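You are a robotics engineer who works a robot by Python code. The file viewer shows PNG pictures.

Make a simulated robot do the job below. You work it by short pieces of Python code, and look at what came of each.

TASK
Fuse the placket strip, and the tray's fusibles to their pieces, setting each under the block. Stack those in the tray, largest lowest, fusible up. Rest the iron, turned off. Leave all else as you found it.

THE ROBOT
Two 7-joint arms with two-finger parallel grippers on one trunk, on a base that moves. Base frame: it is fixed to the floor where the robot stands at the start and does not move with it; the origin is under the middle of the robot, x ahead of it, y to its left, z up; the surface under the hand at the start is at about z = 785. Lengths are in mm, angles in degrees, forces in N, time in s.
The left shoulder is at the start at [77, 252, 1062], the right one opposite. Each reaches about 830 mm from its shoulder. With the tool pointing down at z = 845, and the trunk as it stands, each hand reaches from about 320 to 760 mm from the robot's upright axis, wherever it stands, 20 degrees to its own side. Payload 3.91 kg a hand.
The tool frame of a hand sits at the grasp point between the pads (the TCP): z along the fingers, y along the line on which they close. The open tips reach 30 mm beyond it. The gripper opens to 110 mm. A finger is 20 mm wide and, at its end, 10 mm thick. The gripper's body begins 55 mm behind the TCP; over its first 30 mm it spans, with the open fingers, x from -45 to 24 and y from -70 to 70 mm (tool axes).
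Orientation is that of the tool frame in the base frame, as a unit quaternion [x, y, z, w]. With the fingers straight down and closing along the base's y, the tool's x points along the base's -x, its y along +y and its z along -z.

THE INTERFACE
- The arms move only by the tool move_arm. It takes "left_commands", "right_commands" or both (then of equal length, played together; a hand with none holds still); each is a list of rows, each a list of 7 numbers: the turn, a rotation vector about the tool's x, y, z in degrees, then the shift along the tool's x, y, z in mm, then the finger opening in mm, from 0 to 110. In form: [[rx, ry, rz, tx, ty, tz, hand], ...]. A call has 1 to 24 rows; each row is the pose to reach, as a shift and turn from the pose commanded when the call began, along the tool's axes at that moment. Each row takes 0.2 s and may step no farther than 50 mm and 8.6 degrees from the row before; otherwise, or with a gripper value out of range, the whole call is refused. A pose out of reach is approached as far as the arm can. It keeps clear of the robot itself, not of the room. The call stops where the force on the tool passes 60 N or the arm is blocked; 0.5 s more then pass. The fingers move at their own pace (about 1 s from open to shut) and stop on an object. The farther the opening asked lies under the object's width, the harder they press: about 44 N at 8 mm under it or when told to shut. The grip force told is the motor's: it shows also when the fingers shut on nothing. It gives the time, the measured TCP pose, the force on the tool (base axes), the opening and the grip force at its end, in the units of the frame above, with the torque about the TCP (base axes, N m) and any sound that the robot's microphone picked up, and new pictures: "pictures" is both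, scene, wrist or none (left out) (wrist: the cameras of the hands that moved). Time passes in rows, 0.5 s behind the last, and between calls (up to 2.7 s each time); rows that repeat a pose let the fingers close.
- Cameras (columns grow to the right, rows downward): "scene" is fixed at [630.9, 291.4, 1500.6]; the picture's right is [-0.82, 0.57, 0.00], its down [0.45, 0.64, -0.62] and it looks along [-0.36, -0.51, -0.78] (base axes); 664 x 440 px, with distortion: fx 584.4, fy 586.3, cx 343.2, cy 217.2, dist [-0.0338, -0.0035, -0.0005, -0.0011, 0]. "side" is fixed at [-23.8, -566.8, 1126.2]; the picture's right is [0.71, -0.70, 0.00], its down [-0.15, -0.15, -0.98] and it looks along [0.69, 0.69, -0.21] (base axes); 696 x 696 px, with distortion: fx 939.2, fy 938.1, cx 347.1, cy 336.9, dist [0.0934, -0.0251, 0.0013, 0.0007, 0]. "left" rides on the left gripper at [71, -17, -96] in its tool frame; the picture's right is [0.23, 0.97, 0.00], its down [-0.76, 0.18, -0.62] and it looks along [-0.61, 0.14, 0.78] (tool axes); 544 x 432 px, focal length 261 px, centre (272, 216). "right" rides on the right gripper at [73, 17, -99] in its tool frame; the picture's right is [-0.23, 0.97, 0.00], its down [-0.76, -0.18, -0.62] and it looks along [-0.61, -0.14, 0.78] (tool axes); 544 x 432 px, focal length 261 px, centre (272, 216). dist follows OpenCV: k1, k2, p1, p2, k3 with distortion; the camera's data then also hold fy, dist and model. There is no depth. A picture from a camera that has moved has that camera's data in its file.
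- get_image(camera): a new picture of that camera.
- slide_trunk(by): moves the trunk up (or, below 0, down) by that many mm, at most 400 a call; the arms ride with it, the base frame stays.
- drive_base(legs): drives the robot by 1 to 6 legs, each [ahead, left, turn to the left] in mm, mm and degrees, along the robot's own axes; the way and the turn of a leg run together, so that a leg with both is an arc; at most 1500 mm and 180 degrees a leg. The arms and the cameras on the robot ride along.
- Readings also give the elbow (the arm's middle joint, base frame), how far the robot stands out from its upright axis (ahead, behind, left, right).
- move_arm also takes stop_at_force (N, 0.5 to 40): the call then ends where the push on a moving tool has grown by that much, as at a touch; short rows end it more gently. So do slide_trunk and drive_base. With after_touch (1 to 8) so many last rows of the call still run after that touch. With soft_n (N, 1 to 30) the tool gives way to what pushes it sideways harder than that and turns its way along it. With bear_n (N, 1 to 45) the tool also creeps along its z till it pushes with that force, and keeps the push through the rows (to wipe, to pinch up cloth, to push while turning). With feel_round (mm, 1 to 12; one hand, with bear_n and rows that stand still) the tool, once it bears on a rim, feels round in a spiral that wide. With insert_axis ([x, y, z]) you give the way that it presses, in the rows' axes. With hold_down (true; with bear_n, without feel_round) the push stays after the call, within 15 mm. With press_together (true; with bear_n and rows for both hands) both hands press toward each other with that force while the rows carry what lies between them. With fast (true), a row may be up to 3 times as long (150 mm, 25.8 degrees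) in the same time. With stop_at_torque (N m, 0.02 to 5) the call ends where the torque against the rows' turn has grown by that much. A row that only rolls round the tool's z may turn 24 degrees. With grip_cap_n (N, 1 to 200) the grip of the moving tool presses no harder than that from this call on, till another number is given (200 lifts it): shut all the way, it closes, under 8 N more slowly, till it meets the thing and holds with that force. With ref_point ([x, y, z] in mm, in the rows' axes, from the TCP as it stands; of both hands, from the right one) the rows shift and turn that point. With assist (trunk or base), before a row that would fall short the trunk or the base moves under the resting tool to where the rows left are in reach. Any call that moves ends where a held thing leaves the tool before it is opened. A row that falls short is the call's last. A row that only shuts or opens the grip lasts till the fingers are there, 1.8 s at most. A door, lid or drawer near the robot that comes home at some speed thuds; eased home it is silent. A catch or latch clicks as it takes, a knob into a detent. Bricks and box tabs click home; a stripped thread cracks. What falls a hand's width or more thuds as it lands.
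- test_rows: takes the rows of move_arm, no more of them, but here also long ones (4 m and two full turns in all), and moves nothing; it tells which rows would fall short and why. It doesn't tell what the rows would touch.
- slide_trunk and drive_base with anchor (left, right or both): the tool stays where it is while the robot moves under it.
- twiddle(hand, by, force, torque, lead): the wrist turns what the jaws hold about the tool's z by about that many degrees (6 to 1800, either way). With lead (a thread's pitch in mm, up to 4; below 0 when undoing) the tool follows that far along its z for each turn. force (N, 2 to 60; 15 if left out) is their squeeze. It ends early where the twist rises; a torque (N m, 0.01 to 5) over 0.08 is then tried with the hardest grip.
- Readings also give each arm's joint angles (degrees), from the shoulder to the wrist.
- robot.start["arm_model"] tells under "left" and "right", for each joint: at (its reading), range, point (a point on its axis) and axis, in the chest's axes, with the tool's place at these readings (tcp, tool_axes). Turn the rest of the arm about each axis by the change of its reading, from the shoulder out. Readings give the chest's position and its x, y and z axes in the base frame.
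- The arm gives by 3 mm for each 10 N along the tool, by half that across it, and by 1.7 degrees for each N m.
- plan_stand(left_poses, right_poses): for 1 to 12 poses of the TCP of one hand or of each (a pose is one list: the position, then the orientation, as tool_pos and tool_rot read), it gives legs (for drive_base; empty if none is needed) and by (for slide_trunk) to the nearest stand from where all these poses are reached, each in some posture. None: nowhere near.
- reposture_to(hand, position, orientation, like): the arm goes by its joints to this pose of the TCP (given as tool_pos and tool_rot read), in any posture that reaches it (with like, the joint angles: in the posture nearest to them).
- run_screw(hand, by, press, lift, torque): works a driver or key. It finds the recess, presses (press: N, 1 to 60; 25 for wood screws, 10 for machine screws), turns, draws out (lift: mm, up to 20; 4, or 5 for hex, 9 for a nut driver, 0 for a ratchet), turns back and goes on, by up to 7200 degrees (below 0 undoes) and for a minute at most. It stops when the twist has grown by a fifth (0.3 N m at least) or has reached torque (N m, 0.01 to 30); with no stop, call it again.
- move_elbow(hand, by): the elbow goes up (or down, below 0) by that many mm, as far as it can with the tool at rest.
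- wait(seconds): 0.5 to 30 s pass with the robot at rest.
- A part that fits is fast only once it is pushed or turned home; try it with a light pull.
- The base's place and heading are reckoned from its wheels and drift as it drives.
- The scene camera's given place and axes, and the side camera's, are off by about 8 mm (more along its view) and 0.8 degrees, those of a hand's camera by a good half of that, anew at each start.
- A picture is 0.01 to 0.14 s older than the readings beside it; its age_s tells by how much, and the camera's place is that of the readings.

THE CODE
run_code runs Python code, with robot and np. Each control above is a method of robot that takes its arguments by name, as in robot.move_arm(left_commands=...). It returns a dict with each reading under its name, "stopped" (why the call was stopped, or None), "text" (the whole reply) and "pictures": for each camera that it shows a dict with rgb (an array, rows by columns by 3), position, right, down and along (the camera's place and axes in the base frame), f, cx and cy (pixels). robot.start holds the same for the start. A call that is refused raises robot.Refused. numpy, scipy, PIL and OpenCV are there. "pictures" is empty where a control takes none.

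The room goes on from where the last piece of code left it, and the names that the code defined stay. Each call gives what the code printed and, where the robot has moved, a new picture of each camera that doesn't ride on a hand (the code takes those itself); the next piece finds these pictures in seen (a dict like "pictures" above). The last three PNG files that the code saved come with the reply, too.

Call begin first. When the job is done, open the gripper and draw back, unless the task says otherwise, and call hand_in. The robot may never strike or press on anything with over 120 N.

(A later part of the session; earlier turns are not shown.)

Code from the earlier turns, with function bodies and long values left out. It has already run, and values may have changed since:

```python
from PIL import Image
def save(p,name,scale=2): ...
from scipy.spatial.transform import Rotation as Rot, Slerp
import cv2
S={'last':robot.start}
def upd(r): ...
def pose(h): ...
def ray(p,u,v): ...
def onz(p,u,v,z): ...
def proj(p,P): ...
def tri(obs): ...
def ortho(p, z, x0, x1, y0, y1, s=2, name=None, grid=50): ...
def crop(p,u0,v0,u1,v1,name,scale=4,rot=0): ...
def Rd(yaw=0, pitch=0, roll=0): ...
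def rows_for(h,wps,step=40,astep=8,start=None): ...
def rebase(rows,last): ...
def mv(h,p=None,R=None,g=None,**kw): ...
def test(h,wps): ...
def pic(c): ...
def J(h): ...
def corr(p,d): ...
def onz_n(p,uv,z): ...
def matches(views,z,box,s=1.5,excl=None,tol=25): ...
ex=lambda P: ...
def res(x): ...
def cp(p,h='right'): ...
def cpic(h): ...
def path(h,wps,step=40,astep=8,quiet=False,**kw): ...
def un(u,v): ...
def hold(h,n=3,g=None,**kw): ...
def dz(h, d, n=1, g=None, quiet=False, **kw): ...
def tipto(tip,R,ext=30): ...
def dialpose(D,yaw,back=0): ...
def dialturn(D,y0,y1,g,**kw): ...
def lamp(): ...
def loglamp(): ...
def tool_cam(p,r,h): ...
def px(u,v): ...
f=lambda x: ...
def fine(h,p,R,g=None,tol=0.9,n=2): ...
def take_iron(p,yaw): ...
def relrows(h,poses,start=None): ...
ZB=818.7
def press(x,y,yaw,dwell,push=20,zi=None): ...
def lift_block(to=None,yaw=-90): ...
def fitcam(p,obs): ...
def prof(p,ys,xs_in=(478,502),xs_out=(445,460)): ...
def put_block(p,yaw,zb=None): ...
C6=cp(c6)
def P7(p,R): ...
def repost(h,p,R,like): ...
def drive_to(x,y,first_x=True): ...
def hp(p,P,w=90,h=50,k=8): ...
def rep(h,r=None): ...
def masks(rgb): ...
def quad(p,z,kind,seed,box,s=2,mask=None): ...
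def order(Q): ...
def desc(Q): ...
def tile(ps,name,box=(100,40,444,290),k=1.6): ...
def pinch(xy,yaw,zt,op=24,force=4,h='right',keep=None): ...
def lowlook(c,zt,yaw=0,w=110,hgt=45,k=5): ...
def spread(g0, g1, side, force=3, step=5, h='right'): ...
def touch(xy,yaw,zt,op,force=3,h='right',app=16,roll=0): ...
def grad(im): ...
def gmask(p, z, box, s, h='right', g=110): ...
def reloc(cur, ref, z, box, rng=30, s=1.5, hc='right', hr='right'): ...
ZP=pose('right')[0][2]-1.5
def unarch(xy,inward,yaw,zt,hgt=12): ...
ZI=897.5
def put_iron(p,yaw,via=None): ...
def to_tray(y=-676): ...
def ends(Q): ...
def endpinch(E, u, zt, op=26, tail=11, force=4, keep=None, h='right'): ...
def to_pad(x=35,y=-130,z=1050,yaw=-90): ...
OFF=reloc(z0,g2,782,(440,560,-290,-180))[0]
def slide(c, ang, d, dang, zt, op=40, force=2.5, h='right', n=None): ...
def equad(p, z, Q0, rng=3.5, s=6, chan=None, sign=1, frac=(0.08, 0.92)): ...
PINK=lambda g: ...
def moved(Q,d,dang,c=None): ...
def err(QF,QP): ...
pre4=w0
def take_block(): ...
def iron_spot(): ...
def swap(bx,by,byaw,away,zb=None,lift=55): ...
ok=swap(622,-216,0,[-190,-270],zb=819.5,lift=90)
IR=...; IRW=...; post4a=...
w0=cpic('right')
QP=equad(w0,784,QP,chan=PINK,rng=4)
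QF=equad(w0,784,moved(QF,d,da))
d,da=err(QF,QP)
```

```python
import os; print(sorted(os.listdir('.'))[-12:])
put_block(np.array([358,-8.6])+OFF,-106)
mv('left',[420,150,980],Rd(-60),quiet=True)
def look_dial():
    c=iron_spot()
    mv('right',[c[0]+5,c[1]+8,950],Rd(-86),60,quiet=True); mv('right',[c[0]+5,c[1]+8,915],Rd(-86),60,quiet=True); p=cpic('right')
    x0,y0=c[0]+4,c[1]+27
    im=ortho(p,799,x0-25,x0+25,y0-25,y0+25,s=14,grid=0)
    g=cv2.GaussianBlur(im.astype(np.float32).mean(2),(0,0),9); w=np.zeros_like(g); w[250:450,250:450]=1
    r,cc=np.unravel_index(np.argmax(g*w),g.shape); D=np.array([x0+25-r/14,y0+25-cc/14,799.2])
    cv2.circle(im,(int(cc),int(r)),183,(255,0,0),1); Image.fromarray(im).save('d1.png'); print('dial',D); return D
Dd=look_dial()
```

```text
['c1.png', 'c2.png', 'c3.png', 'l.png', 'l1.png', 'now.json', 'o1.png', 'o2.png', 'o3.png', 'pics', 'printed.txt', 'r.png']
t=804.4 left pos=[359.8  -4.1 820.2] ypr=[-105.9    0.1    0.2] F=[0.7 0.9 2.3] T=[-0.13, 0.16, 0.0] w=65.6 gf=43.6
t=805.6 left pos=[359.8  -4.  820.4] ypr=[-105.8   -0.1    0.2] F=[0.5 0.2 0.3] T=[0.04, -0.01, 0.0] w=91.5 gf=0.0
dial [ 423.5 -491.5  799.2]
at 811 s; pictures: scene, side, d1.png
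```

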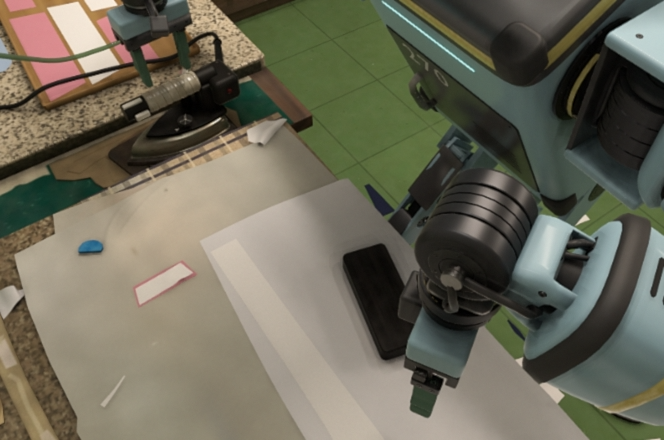

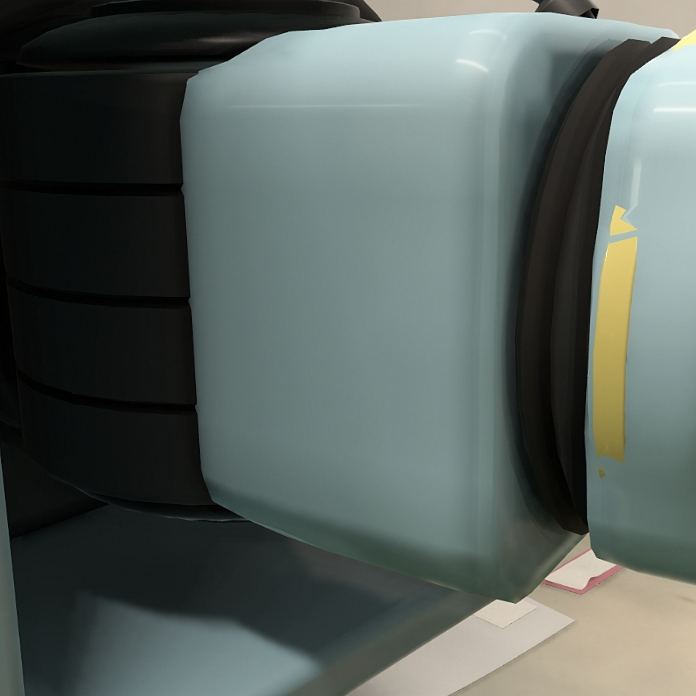

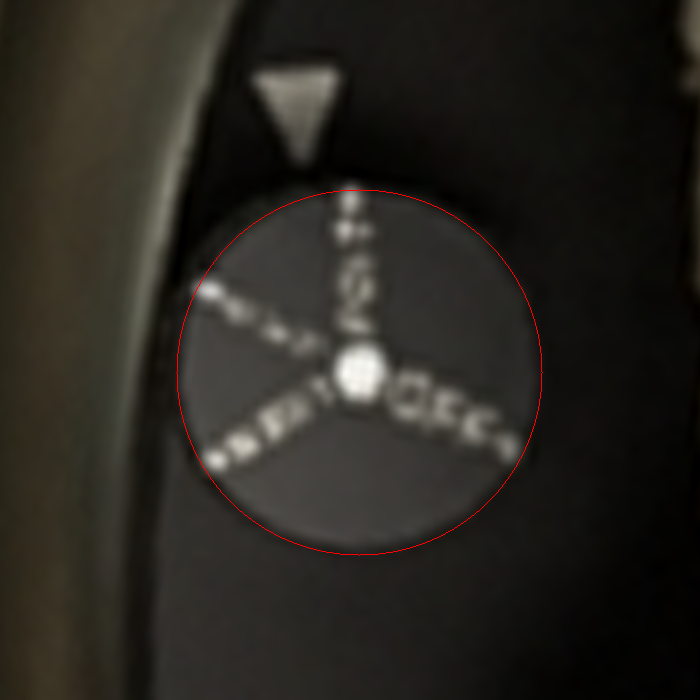

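```python
import inspect
print(pose('right'),pose('left'),Dd,OFF,IRW)
```

```text
(array([ 427.3, -509.7,  915.1]), Rotation.from_matrix(array([[-0.1,  1. , -0. ],
                            [ 1. ,  0.1, -0. ],
                            [ 0. , -0. , -1. ]]))) (array([418.9, 149.8, 980.4]), Rotation.from_matrix(array([[-0.5,  0.9, -0. ],
                            [ 0.9,  0.5,  0. ],
                            [ 0. , -0. , -1. ]]))) [ 423.5 -491.5  799.2] [2. 4.] [ 419.1 -521.9]
at 811 s; pictures: none, as the robot has not moved
```

```python
Dc=Dd+[0,0,-2.5]
ya,yb,ym=-72.0,-102.0,-87.0
p,R=dialpose(Dc,ym,90); mv('right',p,R,38,quiet=True)
p,R=dialpose(Dc,ya,45); mv('right',p,R,38,quiet=True); fine('right',p,R)
p,R=dialpose(Dc,ya,0); r=mv('right',p,R,38,step=8,stop_at_force=5)
if not r['bad']:
    fine('right',p,R)
    hold('right',2,0,grip_cap_n=12)
    dialturn(Dc,ya,yb,0,stop_at_force=12)
    hold('right',2,36)
    dialturn(Dc,yb,ya,36,stop_at_force=8)
    p,R=dialpose(Dc,ya,0); fine('right',p,R)
    hold('right',2,0,grip_cap_n=12)
    dialturn(Dc,ya,yb,0,stop_at_force=12)
    hold('right',2,38)
    dialturn(Dc,yb,ym,38,stop_at_force=8)
    p,R=dialpose(Dc,ym,90); mv('right',p,R,38,step=15,quiet=True)
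    look_dial()
print(S['last']['time_s'])
```

```text
t=816.0 right pos=[ 419.  -478.9  817.8] ypr=[-71.7  39.9  -0.5] F=[ 0.7 -0.4  0.1] T=[-0.02, 0.0, -0.04] w=37.6 gf=0.0
t=817.3 right pos=[ 419.  -478.8  817.7] ypr=[-71.7  39.9  -0.5] F=[-0.1  0.2 -0.1] T=[0.0, 0.02, 0.01] w=26.8 gf=13.0
t=819.3 right pos=[ 425.4 -477.5  818.1] ypr=[-102.1   40.    -0.6] F=[-1.7  0.1 -0.2] T=[-0.01, 0.0, 0.0] w=26.8 gf=13.3
t=820.0 right pos=[ 425.5 -477.4  818.2] ypr=[-102.1   39.9   -0.4] F=[ 0.2  0.2 -0.1] T=[-0.02, 0.0, 0.0] w=35.3 gf=0.2
t=822.1 right pos=[ 419.3 -478.   818. ] ypr=[-71.8  40.   -0.6] F=[-0.1 -0.2  0.5] T=[0.02, -0.03, 0.03] w=35.3 gf=0.0
t=823.5 right pos=[ 419.3 -477.9  817.9] ypr=[-71.7  39.9  -0.6] F=[-0.5  0.8 -0.3] T=[0.01, 0.05, -0.02] w=26.8 gf=12.3
t=825.5 right pos=[ 426.2 -478.8  817.7] ypr=[-101.7   40.    -0.7] F=[-1.3  0.1  0.6] T=[0.01, -0.03, 0.02] w=26.8 gf=12.5
t=826.2 right pos=[ 426.3 -478.8  817.8] ypr=[-101.7   40.    -0.7] F=[ 0.6  1.  -0.7] T=[0.01, -0.01, -0.01] w=38.0 gf=0.1
t=827.4 right pos=[ 423.3 -477.7  817.8] ypr=[-86.8  40.   -0.6] F=[ 0.5  0.9 -0.1] T=[0.01, -0.03, 0.01] w=38.0 gf=0.1
dial [ 422.2 -491.5  799.2]
831.7
at 832 s; pictures: scene, side, d1.png
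```

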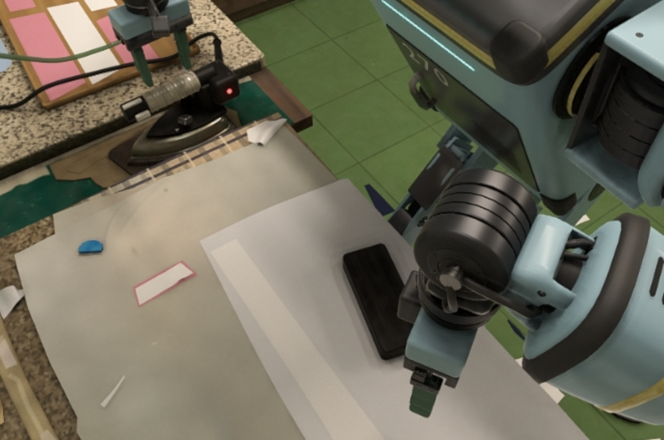

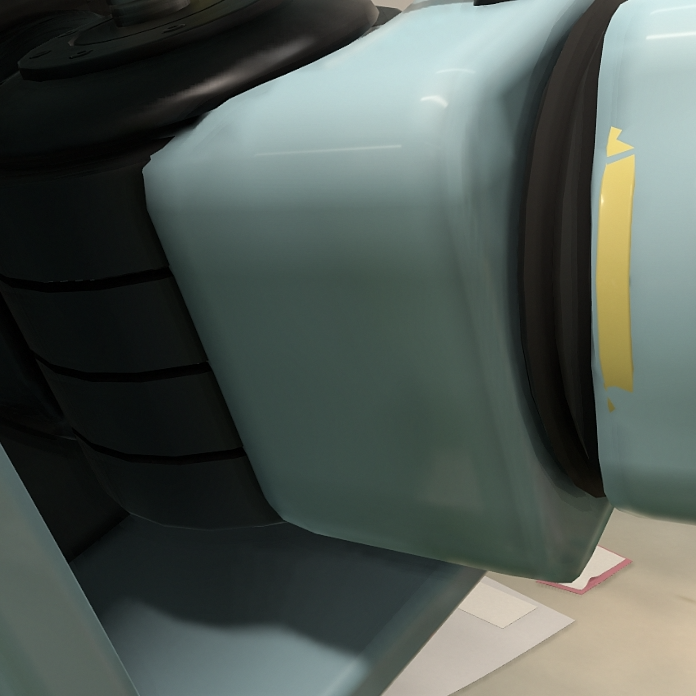

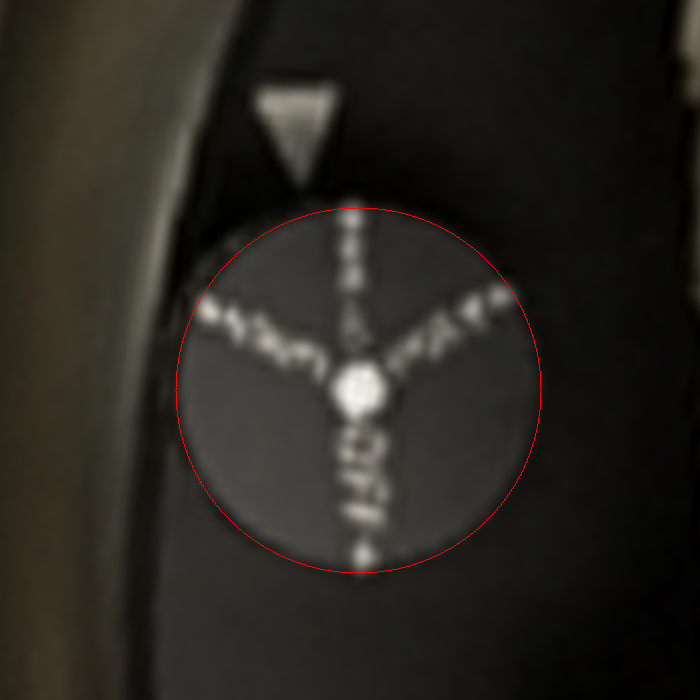

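```python
print(loglamp())
mv('right',[480,-400,1000],Rd(-86),60,quiet=True)
mv('right',[590,-260,930],Rd(-90),60,quiet=True)
k=cpic('right'); save(k,'a.png') if False else None
ortho(k,784,510,680,-290,-140,s=5,name='a.png',grid=0)
print(QP,QF)
print(loglamp())
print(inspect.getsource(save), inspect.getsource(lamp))
```

```text
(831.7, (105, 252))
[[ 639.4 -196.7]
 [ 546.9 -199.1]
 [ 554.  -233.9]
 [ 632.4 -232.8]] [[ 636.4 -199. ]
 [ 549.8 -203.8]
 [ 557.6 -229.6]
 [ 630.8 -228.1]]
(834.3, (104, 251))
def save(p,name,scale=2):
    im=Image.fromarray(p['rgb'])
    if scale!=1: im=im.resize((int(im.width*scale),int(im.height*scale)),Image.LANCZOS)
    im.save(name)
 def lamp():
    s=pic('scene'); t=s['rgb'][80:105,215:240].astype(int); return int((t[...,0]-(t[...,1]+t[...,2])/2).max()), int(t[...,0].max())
at 834 s; pictures: scene, side, a.png
```

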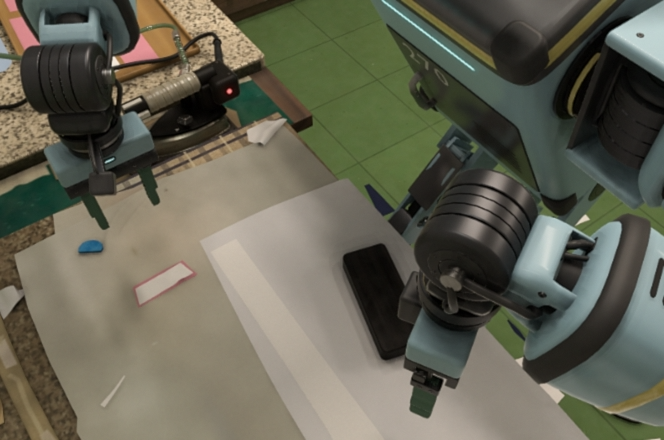

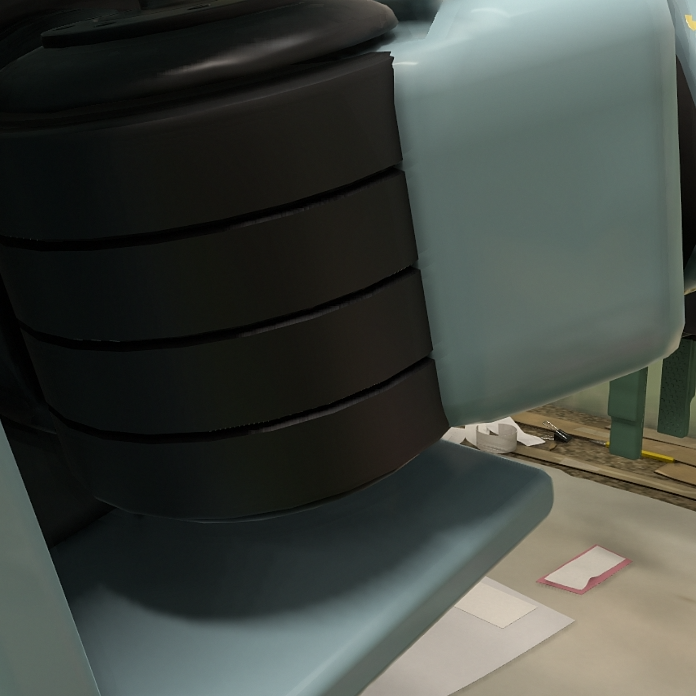

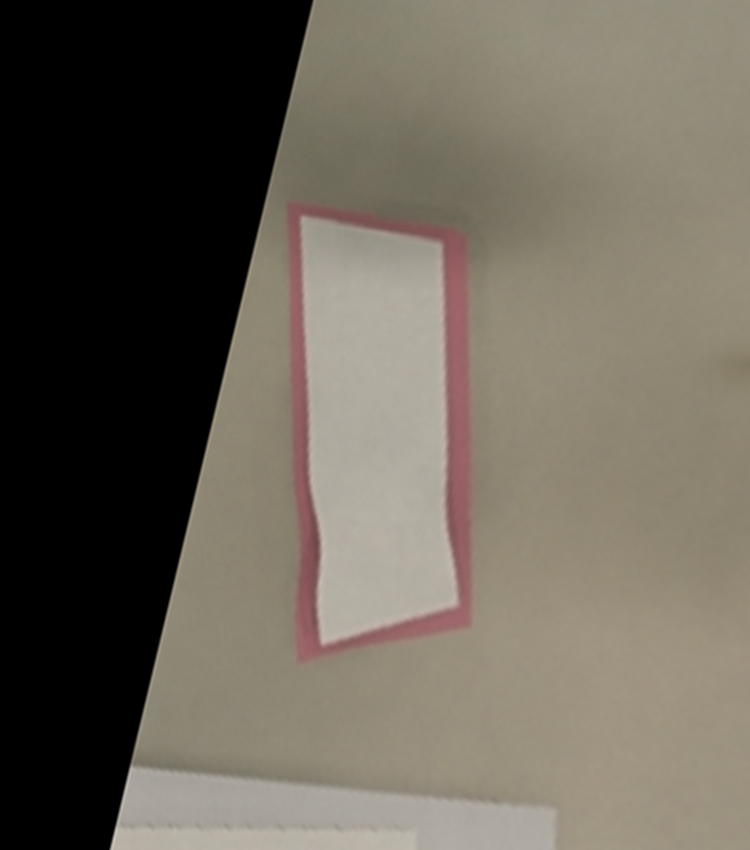

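```python
mv('right',[440,-440,1010],Rd(-130),58,quiet=True); mv('right',list(iron_spot()[:2])+[1000],Rd(-176.5),58,quiet=True)
print(loglamp())
ok=take_block()
if ok:
    mv('left',[480,60,900],Rd(-50),quiet=True); mv('left',[590,70,870],Rd(0))
for i in range(12):
    l=loglamp(); print(l)
    if l[1][0]<70: break
    upd(robot.wait(seconds=4))
J('right');J('left')
```

```text
(838.3, (103, 250))
block {'c': array([357.6,  -3.3]), 'ang': -105.85, 'L': 161.8, 'l': 161.5, 'W': 64.3}
t=846.3 left pos=[356.1  -3.5 818.1] ypr=[-105.9   -0.2   -0.3] F=[ 0.1 -0.3  0.4] T=[-0.11, -0.06, -0.03] w=65.8 gf=44.2
t=847.3 left pos=[357.7  -2.9 867.4] ypr=[-105.9   -0.3   -0.5] F=[ 0.8  0.2 -3.7] T=[0.0, 0.0, 0.01] w=65.8 gf=44.2
t=851.2 left pos=[589.9  70.  870.5] ypr=[-0.1 -0.1  0.3] F=[-0.8  0.1 -3.2] T=[0.02, 0.02, -0.01] w=65.8 gf=44.0
(851.2, (34, 123))
right [151.2, 78.7, -106.5, 124.6, -77.2, 98.3, 42.1] elbow [190.4, -712.4, 1137.4] chest [89.6, -142.3, 1106.8] base [32.6, -137.6, -0.2]
left [109.3, 39.4, -80.7, 93.1, 81.8, -93.0, 52.9] elbow [383.6, 297.4, 1052.0] chest [89.6, -142.3, 1106.8] base [32.6, -137.6, -0.2]
at 851 s; pictures: scene, side
```

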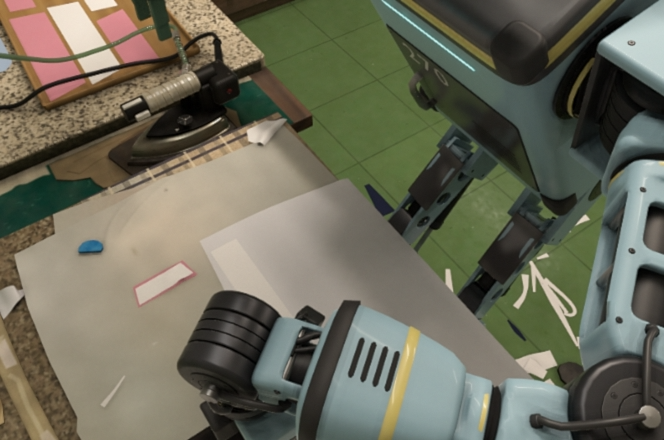

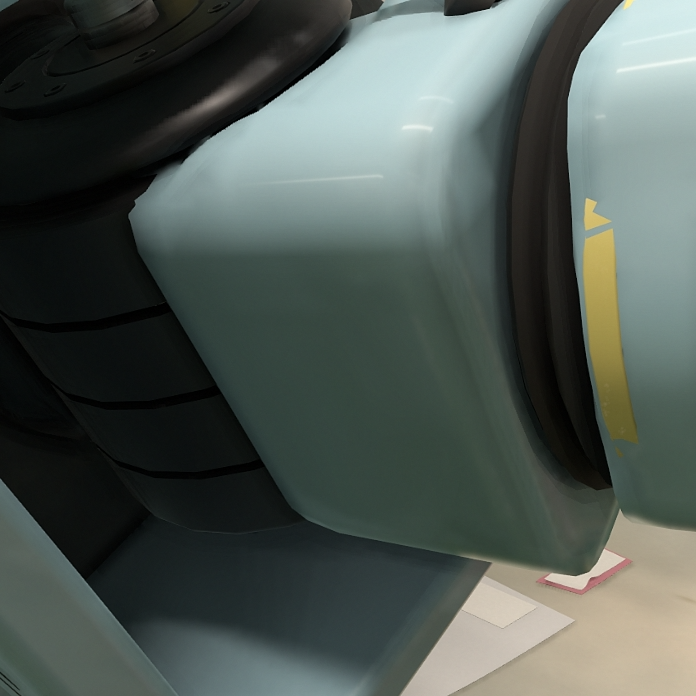

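```python
upd(robot.wait(seconds=3)); print(loglamp())
ok=take_iron(iron_spot(),-176.5); print(ok, S['last']['right_wrist_force'])
if ok:
    path('right',[([500,-400,985],Rd(-178)),([603,-215.5,975],Rd(-180))],step=25,astep=5)
    tc=press(603,-215.5,-180,12)
    ok2=swap(593,-215.5,0,[-190,-270],zb=819.5,lift=90)
    print(ok2,'contact',tc)
    dz('left',45,2,quiet=True)
    IR=put_iron(iron_spot(),-176.5,via=[]); IRW=IR[0][:2]-OFF; print(IR[0],S['last']['time_s'])
```

```text
(854.2, (33, 123))
t=859.2 right pos=[ 421.8 -517.9  845.9] ypr=[-176.6   -0.1    0.1] F=[1.  1.  0.9] T=[0.01, -0.01, 0.0] w=58.6 gf=0.0
t=860.1 right pos=[ 421.6 -518.7  846.6] ypr=[-176.7    0.     0.2] F=[-0.6 -3.2  0.8] T=[0.03, 0.01, 0.02] w=31.1 gf=44.3
t=862.3 right pos=[ 422.9 -520.   945.6] ypr=[-176.1   -0.2   -0.2] F=[  0.6  -0.7 -21. ] T=[0.04, -0.25, 0.24] w=31.1 gf=43.8
True [0.6, -0.7, -21.0]
t=865.8 right pos=[ 605.1 -213.4  973.6] ypr=[179.9   0.3   0. ] F=[ -0.3  -0.4 -21.2] T=[0.04, -0.15, 0.14] w=31.1 gf=43.8
t=871.2 right pos=[ 605.6 -213.8  897.8] ypr=[179.8  -0.1  -0. ] F=[ 3.9 -1.7 17.5] T=[-0.21, 0.27, 0.16] w=31.1 gf=44.1
t=881.2 right pos=[ 605.7 -213.7  897.7] ypr=[179.8  -0.5   0.1] F=[ 2.8 -1.5 16.2] T=[-0.19, 0.24, 0.09] w=31.1 gf=44.2
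iron off at 881.6
t=885.1 left pos=[ 594.  -214.6  821.4] ypr=[-0.1  0.1 -0.1] F=[-0.7  0.4 -3.2] T=[0.0, 0.01, -0.04] w=65.8 gf=44.2
t=887.4 left pos=[ 594.  -216.5  817. ] ypr=[-0.1  0.  -0.1] F=[ 0.4  0.6 -0.5] T=[0.0, -0.04, 0.03] w=79.8 gf=0.0
True contact 869.5
t=894.3 right pos=[ 423.7 -516.4  848.6] ypr=[-176.4    0.3   -0.1] F=[ 6.7  1.2 -4.6] T=[-0.16, 0.35, 0.14] w=31.1 gf=43.5
t=896.3 right pos=[ 423.5 -515.9  849.4] ypr=[-176.4   -0.1   -0.2] F=[-0.2  0.8  0.3] T=[-0.01, -0.03, 0.02] w=58.3 gf=0.1
[ 423.7 -516.4  848.6] 898.3
at 898 s; pictures: scene, side
```

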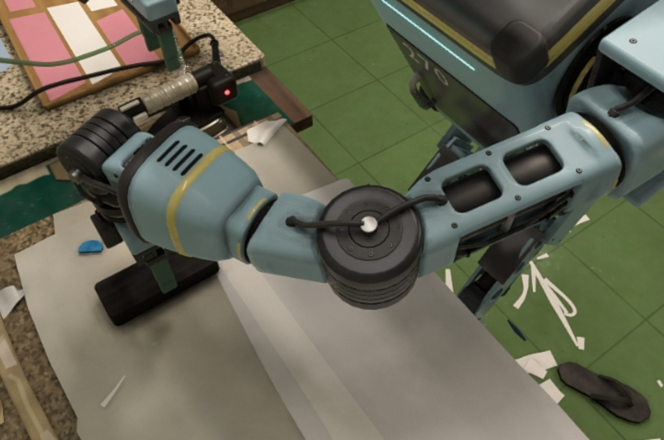

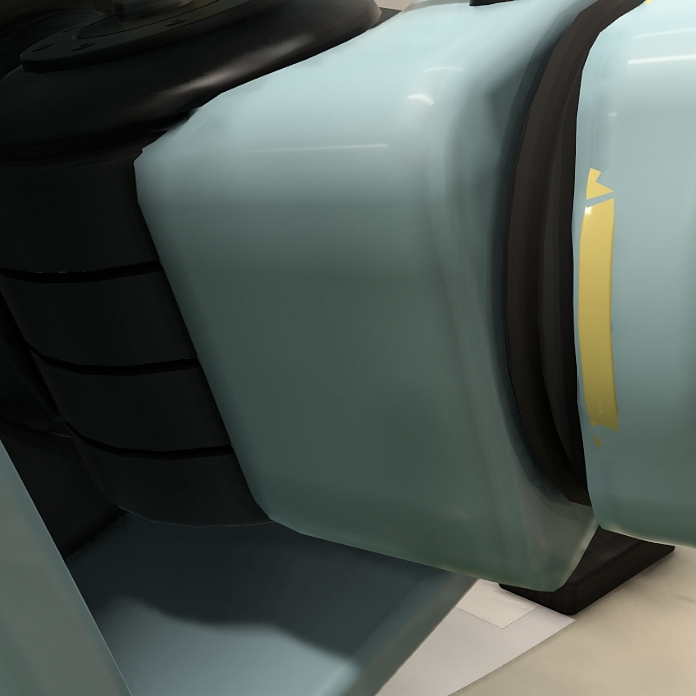

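```python
upd(robot.wait(seconds=12))
r=mv('left',[594,-215.3,818.5],Rd(0),80,step=12,stop_at_force=4); fine('left',np.array([594,-215.3,818.3]),Rd(0))
hold('left',2,0); S['zb']=pose('left')[0][2]
dz('left',10,2,quiet=True); dz('left',45,2)
mv('left',[590,70,875],Rd(0),quiet=True)
mv('right',[440,-440,1010],Rd(-130),60,quiet=True); mv('right',[560,-290,960],Rd(-90),60,quiet=True); mv('right',[590,-215,920],Rd(-90),60,quiet=True)
k2=cpic('right'); ortho(k2,784,510,680,-290,-140,s=5,name='a.png',grid=0)
print(loglamp())
```

```text
t=913.1 left pos=[ 594.7 -216.3  818.7] ypr=[ 0.3 -0.1 -0.1] F=[-0.1  0.6  0.2] T=[0.0, -0.02, 0.02] w=79.8 gf=0.0
t=915.4 left pos=[ 595.  -216.4  817.3] ypr=[-0.   0.3  0.3] F=[ 0.  -0.3  0.2] T=[0.02, 0.01, 0.0] w=65.5 gf=43.7
t=917.0 left pos=[ 593.8 -216.8  873. ] ypr=[-0.   0.3  0.5] F=[ 0.5 -0.3 -3.2] T=[-0.01, 0.02, -0.01] w=65.5 gf=44.1
(924.0, (26, 150))
at 924 s; pictures: scene, side, a.png
```

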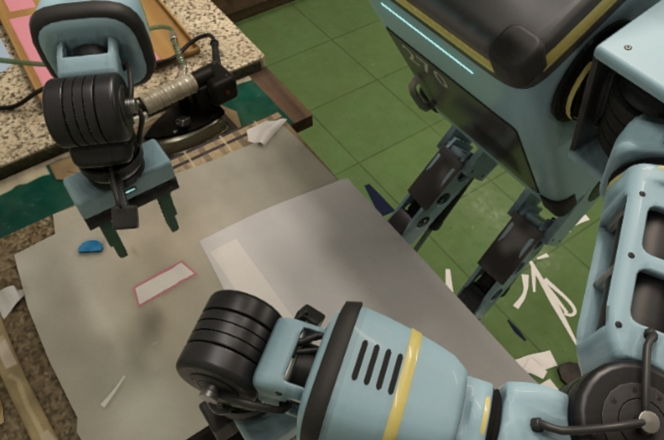

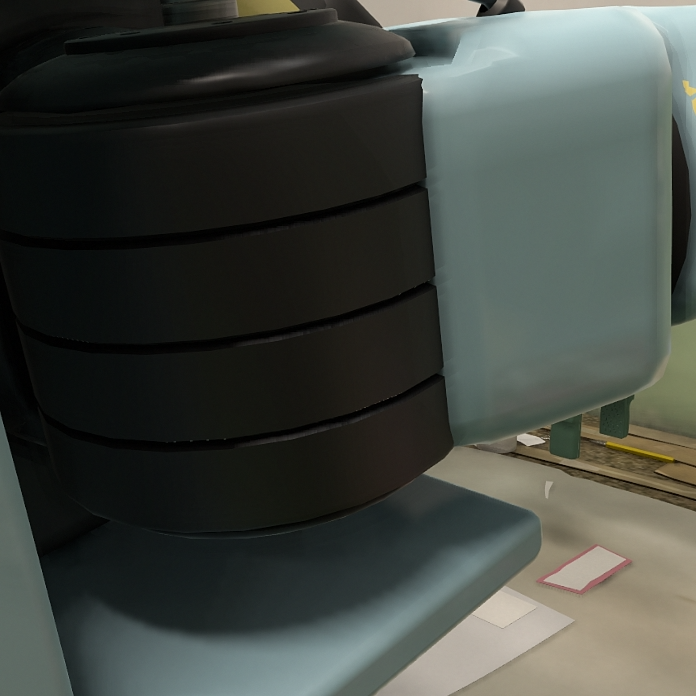

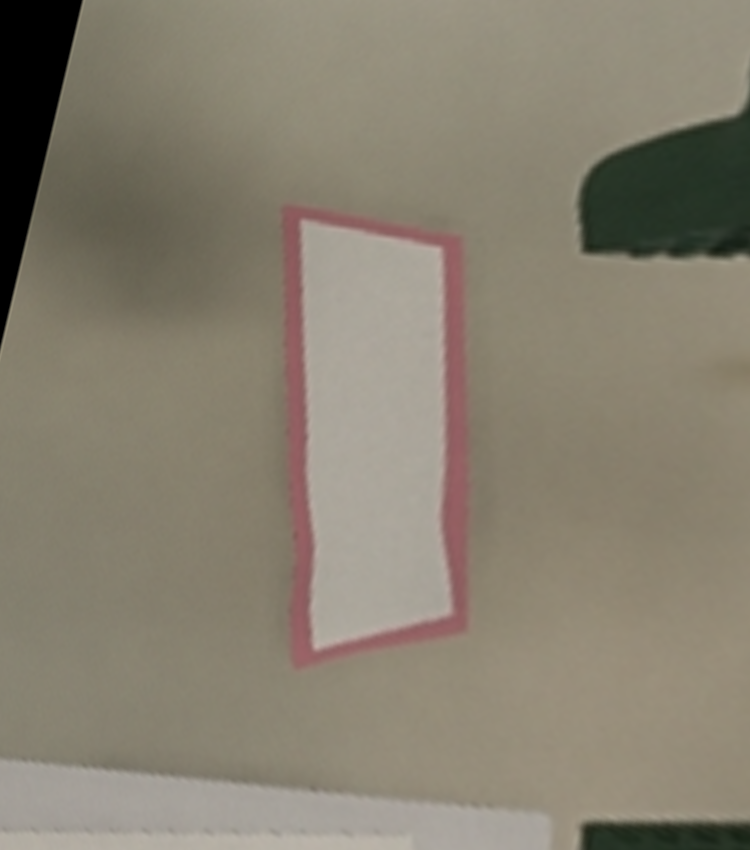

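```python
def col(p,x,y,z=784,w=4):
    im=ortho(p,z,x-w,x+w,y-w,y+w,s=2,grid=0); return im.reshape(-1,3).mean(0).round(1)
for nm,p in (('before',k),('after',k2)):
    print(nm,'F',col(p,595,-214),col(p,565,-215),'pink',col(p,595,-231.5,w=1),'pad',col(p,590,-250),col(p,590,-180),'strip',col(p,505,-200,w=3),'shirt',col(p,519,-200,w=2))
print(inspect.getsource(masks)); print(PINK)
QP1=quad(k2,784,'pink',(593,-215),(520,670,-270,-160),s=4); QP1=equad(k2,784,QP1,chan=PINK,rng=2)
QF1=equad(k2,784.5,QF,rng=2.5); err(QF1,QP1)
hold('right',1,40,grip_cap_n=200)
slide(QF1.mean(0),0,[0,-2.0],0,ZP+1,op=40)
mv('right',[590,-215,920],Rd(-90),60,quiet=True)
k3=cpic('right'); 
QP2=equad(k3,784,QP1,chan=PINK,rng=3); QF2=equad(k3,784.5,QF1,rng=2.5); err(QF2,QP2)
Image.fromarray(np.hstack([ortho(q,784,530,660,-260,-170,s=6,grid=0) for q in (k2,k3)])).save('a.png')
```

```text
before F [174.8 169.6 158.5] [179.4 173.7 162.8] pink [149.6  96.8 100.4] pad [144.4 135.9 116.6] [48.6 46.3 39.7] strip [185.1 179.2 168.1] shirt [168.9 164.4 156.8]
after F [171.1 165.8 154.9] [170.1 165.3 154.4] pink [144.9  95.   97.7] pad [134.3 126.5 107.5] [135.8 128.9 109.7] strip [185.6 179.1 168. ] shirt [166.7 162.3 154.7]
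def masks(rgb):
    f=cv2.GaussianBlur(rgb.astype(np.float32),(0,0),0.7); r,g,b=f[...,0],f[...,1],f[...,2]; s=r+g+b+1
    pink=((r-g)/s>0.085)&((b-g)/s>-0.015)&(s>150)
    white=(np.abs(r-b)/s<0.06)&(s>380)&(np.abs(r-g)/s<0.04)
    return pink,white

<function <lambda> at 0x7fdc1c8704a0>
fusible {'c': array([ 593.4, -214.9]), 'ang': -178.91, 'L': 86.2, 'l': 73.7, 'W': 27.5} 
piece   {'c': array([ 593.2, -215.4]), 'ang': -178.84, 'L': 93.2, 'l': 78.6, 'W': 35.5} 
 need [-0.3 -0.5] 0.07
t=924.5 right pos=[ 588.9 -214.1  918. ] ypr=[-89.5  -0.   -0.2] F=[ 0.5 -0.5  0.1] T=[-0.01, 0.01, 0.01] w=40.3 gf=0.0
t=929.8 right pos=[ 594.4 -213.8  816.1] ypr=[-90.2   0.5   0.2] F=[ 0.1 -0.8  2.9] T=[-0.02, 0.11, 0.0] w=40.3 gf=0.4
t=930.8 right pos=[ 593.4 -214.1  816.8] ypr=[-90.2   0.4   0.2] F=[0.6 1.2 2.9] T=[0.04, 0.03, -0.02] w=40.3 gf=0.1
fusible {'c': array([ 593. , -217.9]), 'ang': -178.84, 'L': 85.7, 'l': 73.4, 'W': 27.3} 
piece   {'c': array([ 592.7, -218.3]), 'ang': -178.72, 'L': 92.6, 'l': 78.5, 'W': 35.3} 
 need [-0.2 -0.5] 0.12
at 933 s; pictures: scene, side, a.png
```

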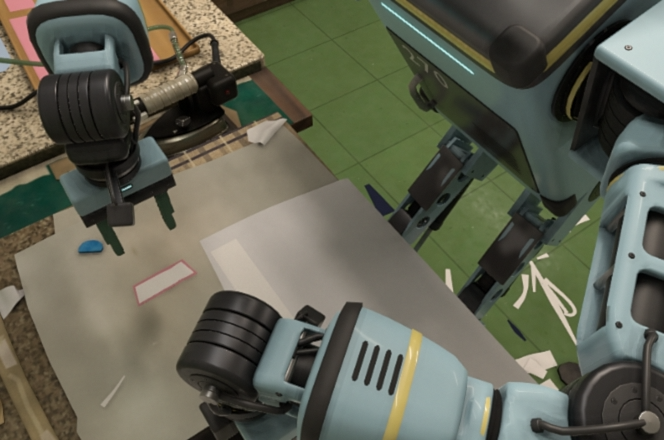

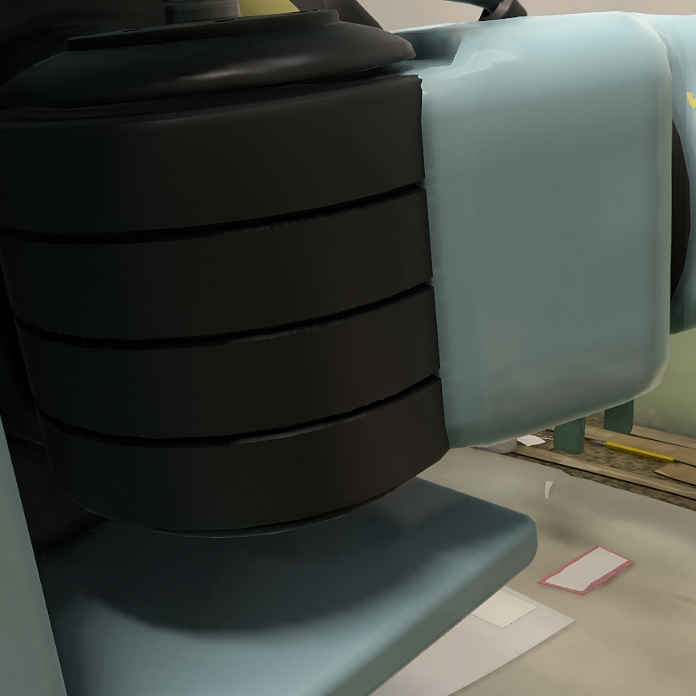

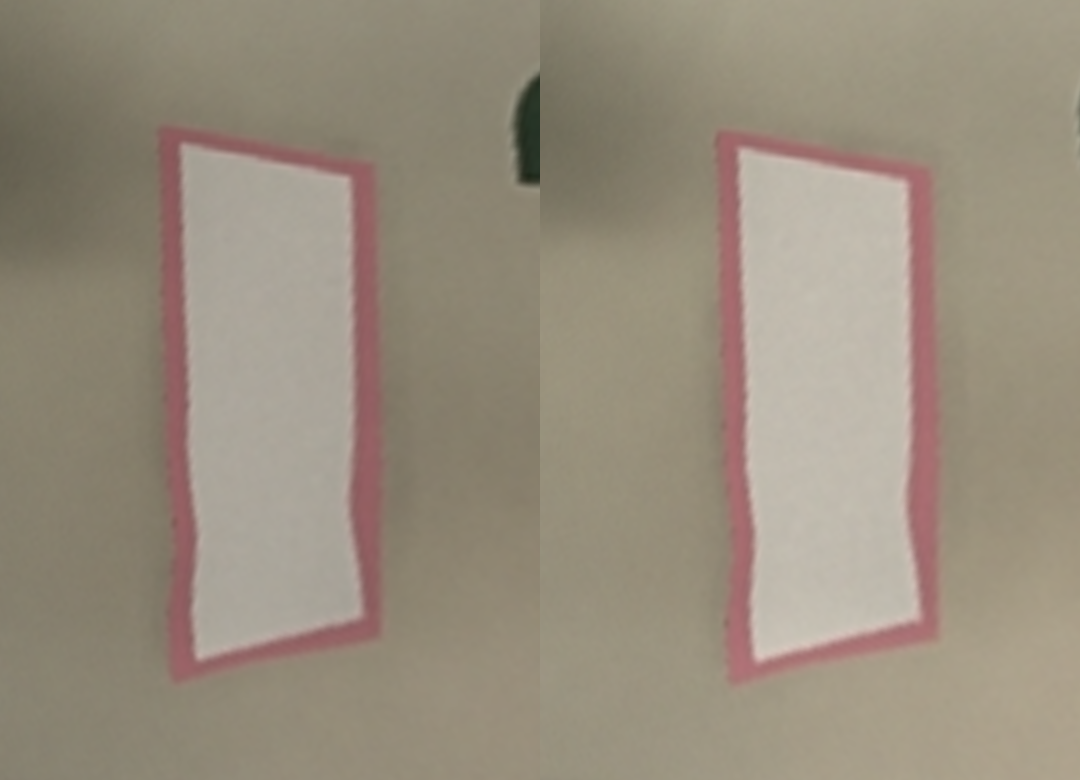

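```python
im1=lowlook(QP2.mean(0),ZP,yaw=-90,w=130,hgt=50,k=4)
sd=seen['side']['rgb'][530:610,525:655]
im2=cv2.resize(sd,None,fx=8,fy=8,interpolation=cv2.INTER_CUBIC)
Image.fromarray(np.vstack([im1,im2[:,:im1.shape[1]]])).save('a.png')
```

```text
at 937 s; pictures: scene, side, a.png
```

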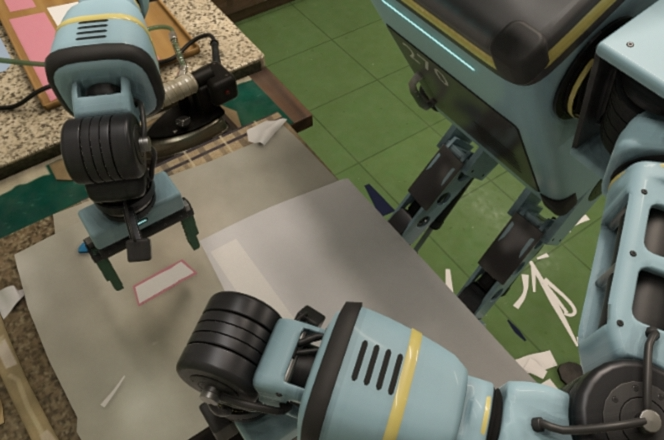

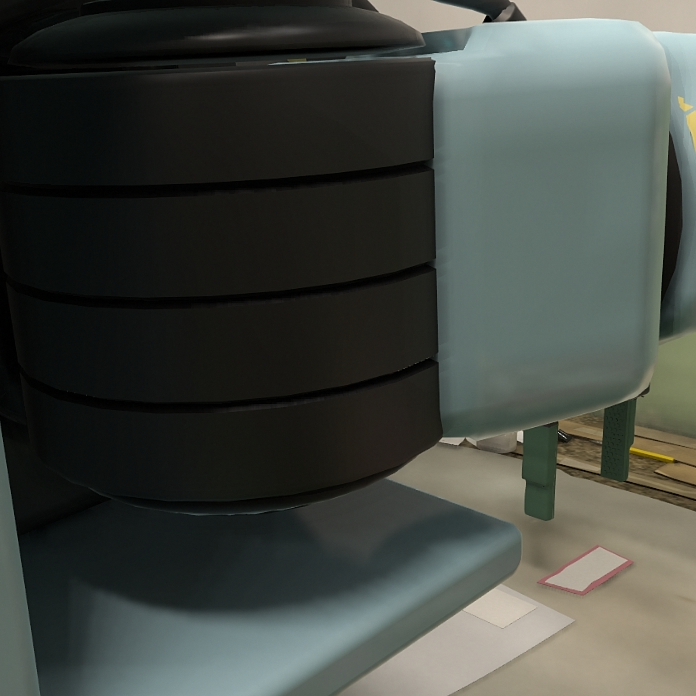

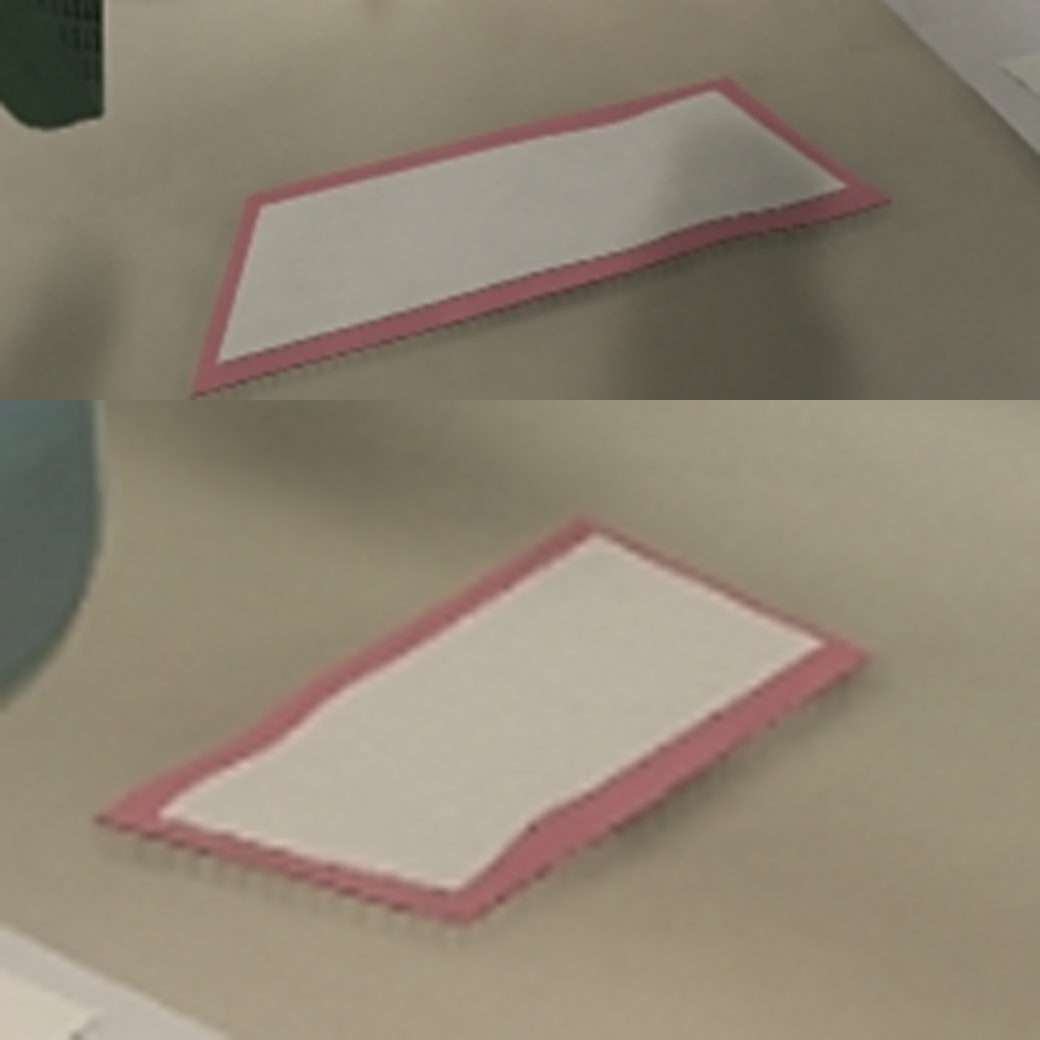

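```python
mv('left',[480,60,900],Rd(-50),quiet=True); mv('left',[360,0,890],Rd(-106),quiet=True)
put_block(np.array([358,-8.6])+OFF,-106,zb=S['zb']+0.5)
mv('left',[420,200,1000],Rd(-60),quiet=True)
mv('right',[640,-280,1020],Rd(-130),60,quiet=True); mv('right',[680,-300,1060],Rd(-180),60); J('right')
n1=cpic('right'); save(n1,'a.png')
print(pose('right'))
for nm in ('C6','A1','A6','L1','o6'):
    p=globals()[nm]; print(nm,np.round(p['position']),np.round(p['along'],2))
```

```text
t=944.6 left pos=[360.2  -4.4 817. ] ypr=[-105.7    0.3    0.4] F=[ 0.2 -0.1 -0.1] T=[-0.03, 0.12, -0.03] w=65.5 gf=44.1
t=945.4 left pos=[360.2  -4.  817.1] ypr=[-105.6   -0.1    0.4] F=[0.7 0.2 0.2] T=[0.0, -0.02, -0.03] w=91.7 gf=0.0
t=951.8 right pos=[ 678.  -298.6 1060.8] ypr=[-180.     0.1   -0.2] F=[ 0.3  0.6 -0.1] T=[-0.02, 0.0, 0.02] w=60.2 gf=0.2
right [139.4, 15.1, -101.1, 52.1, -71.3, 97.1, 35.9] elbow [419.2, -453.1, 1202.2] chest [89.2, -142.9, 1108.2] base [32.6, -137.6, -0.2]
(array([ 678. , -298.6, 1060.8]), Rotation.from_matrix(array([[ 1., -0., -0.],
                            [ 0., -1.,  0.],
                            [-0., -0., -1.]])))
C6 [ 618. -187. 1152.] [ 0.7 -0.1 -0.7]
A1 [ 377. -337. 1216.] [ 0.4 -0.5 -0.8]
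A6 [ 439. -331. 1216.] [ 1.  -0.1 -0.1]
L1 [ 391.  143. 1284.] [ 0.6  0.1 -0.8]
o6 [ 601. -183. 1148.] [ 0.7 -0.1 -0.7]
at 952 s; pictures: scene, side, a.png
```

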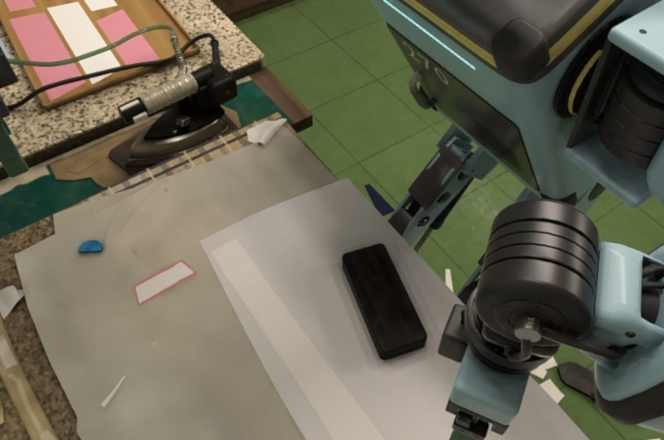

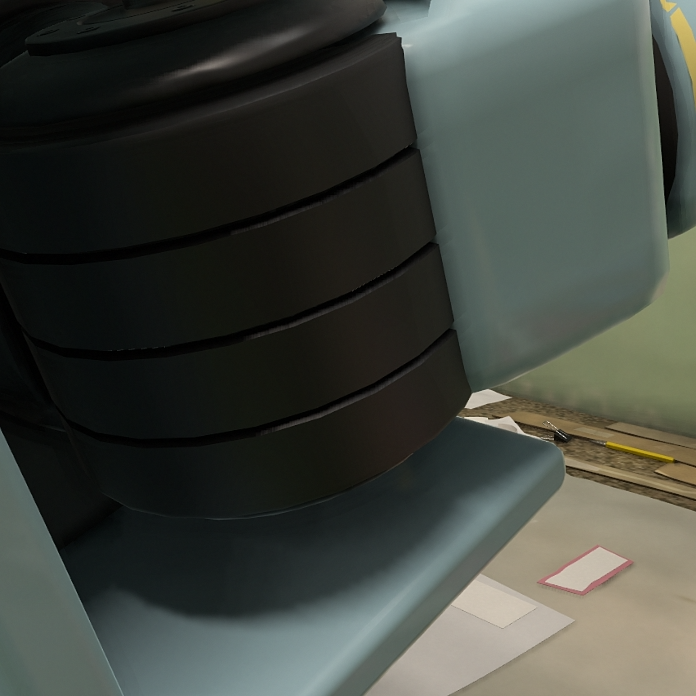

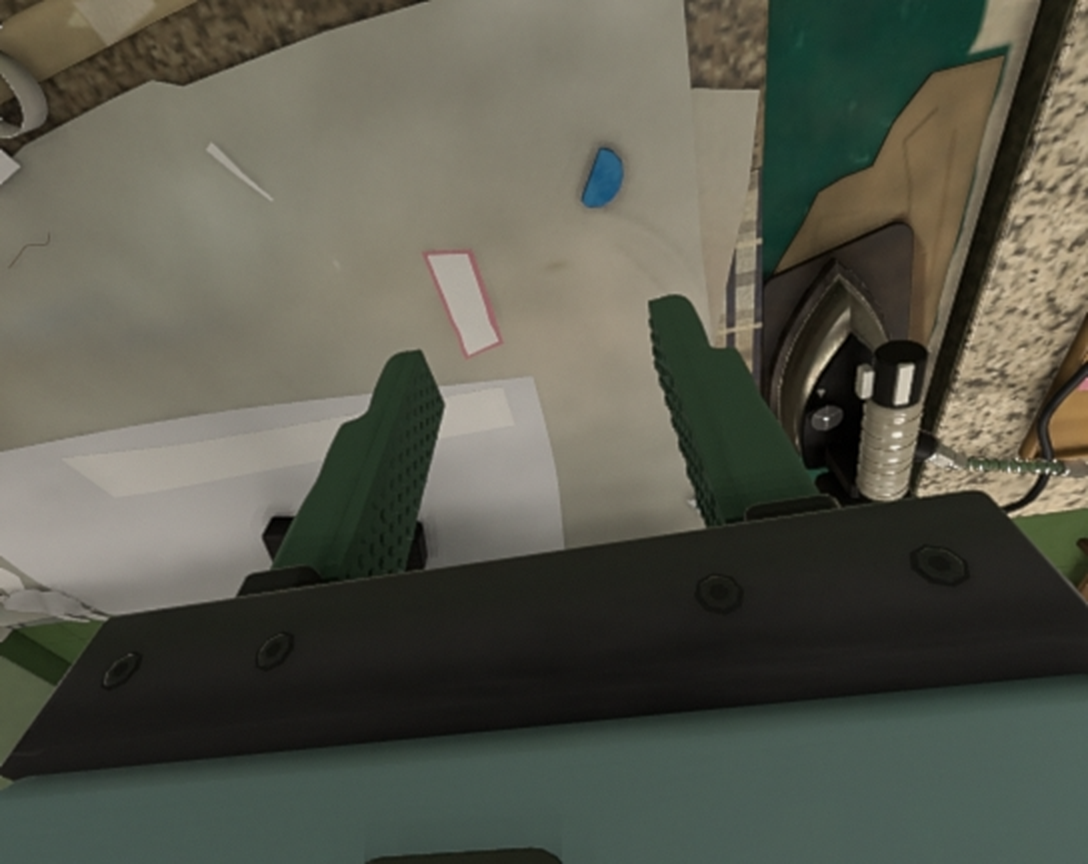

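```python
mv('right',[660,-260,1055],Rd(-90),90,quiet=True); mv('right',[690,-200,1052],Rd(0),90); J('right')
n1=cpic('right'); save(n1,'a.png'); save(C6,'b.png')
Image.fromarray(np.hstack([ortho(q,772,700,1000,-520,-100,s=1.8) for q in (C6,n1)])).save('c.png')
```

```text
t=957.3 right pos=[ 690.7 -199.9 1051.4] ypr=[ 0.3 -0.5  0.2] F=[-0.8 -0.1  0.2] T=[-0.01, -0.03, -0.02] w=90.4 gf=0.0
right [134.8, -3.9, -91.3, 29.6, -80.3, 101.7, -146.4] elbow [428.0, -342.8, 1175.7] chest [89.8, -141.8, 1102.8] base [32.6, -137.6, -0.2]
at 957 s; pictures: scene, side, a.png, b.png, c.png
```

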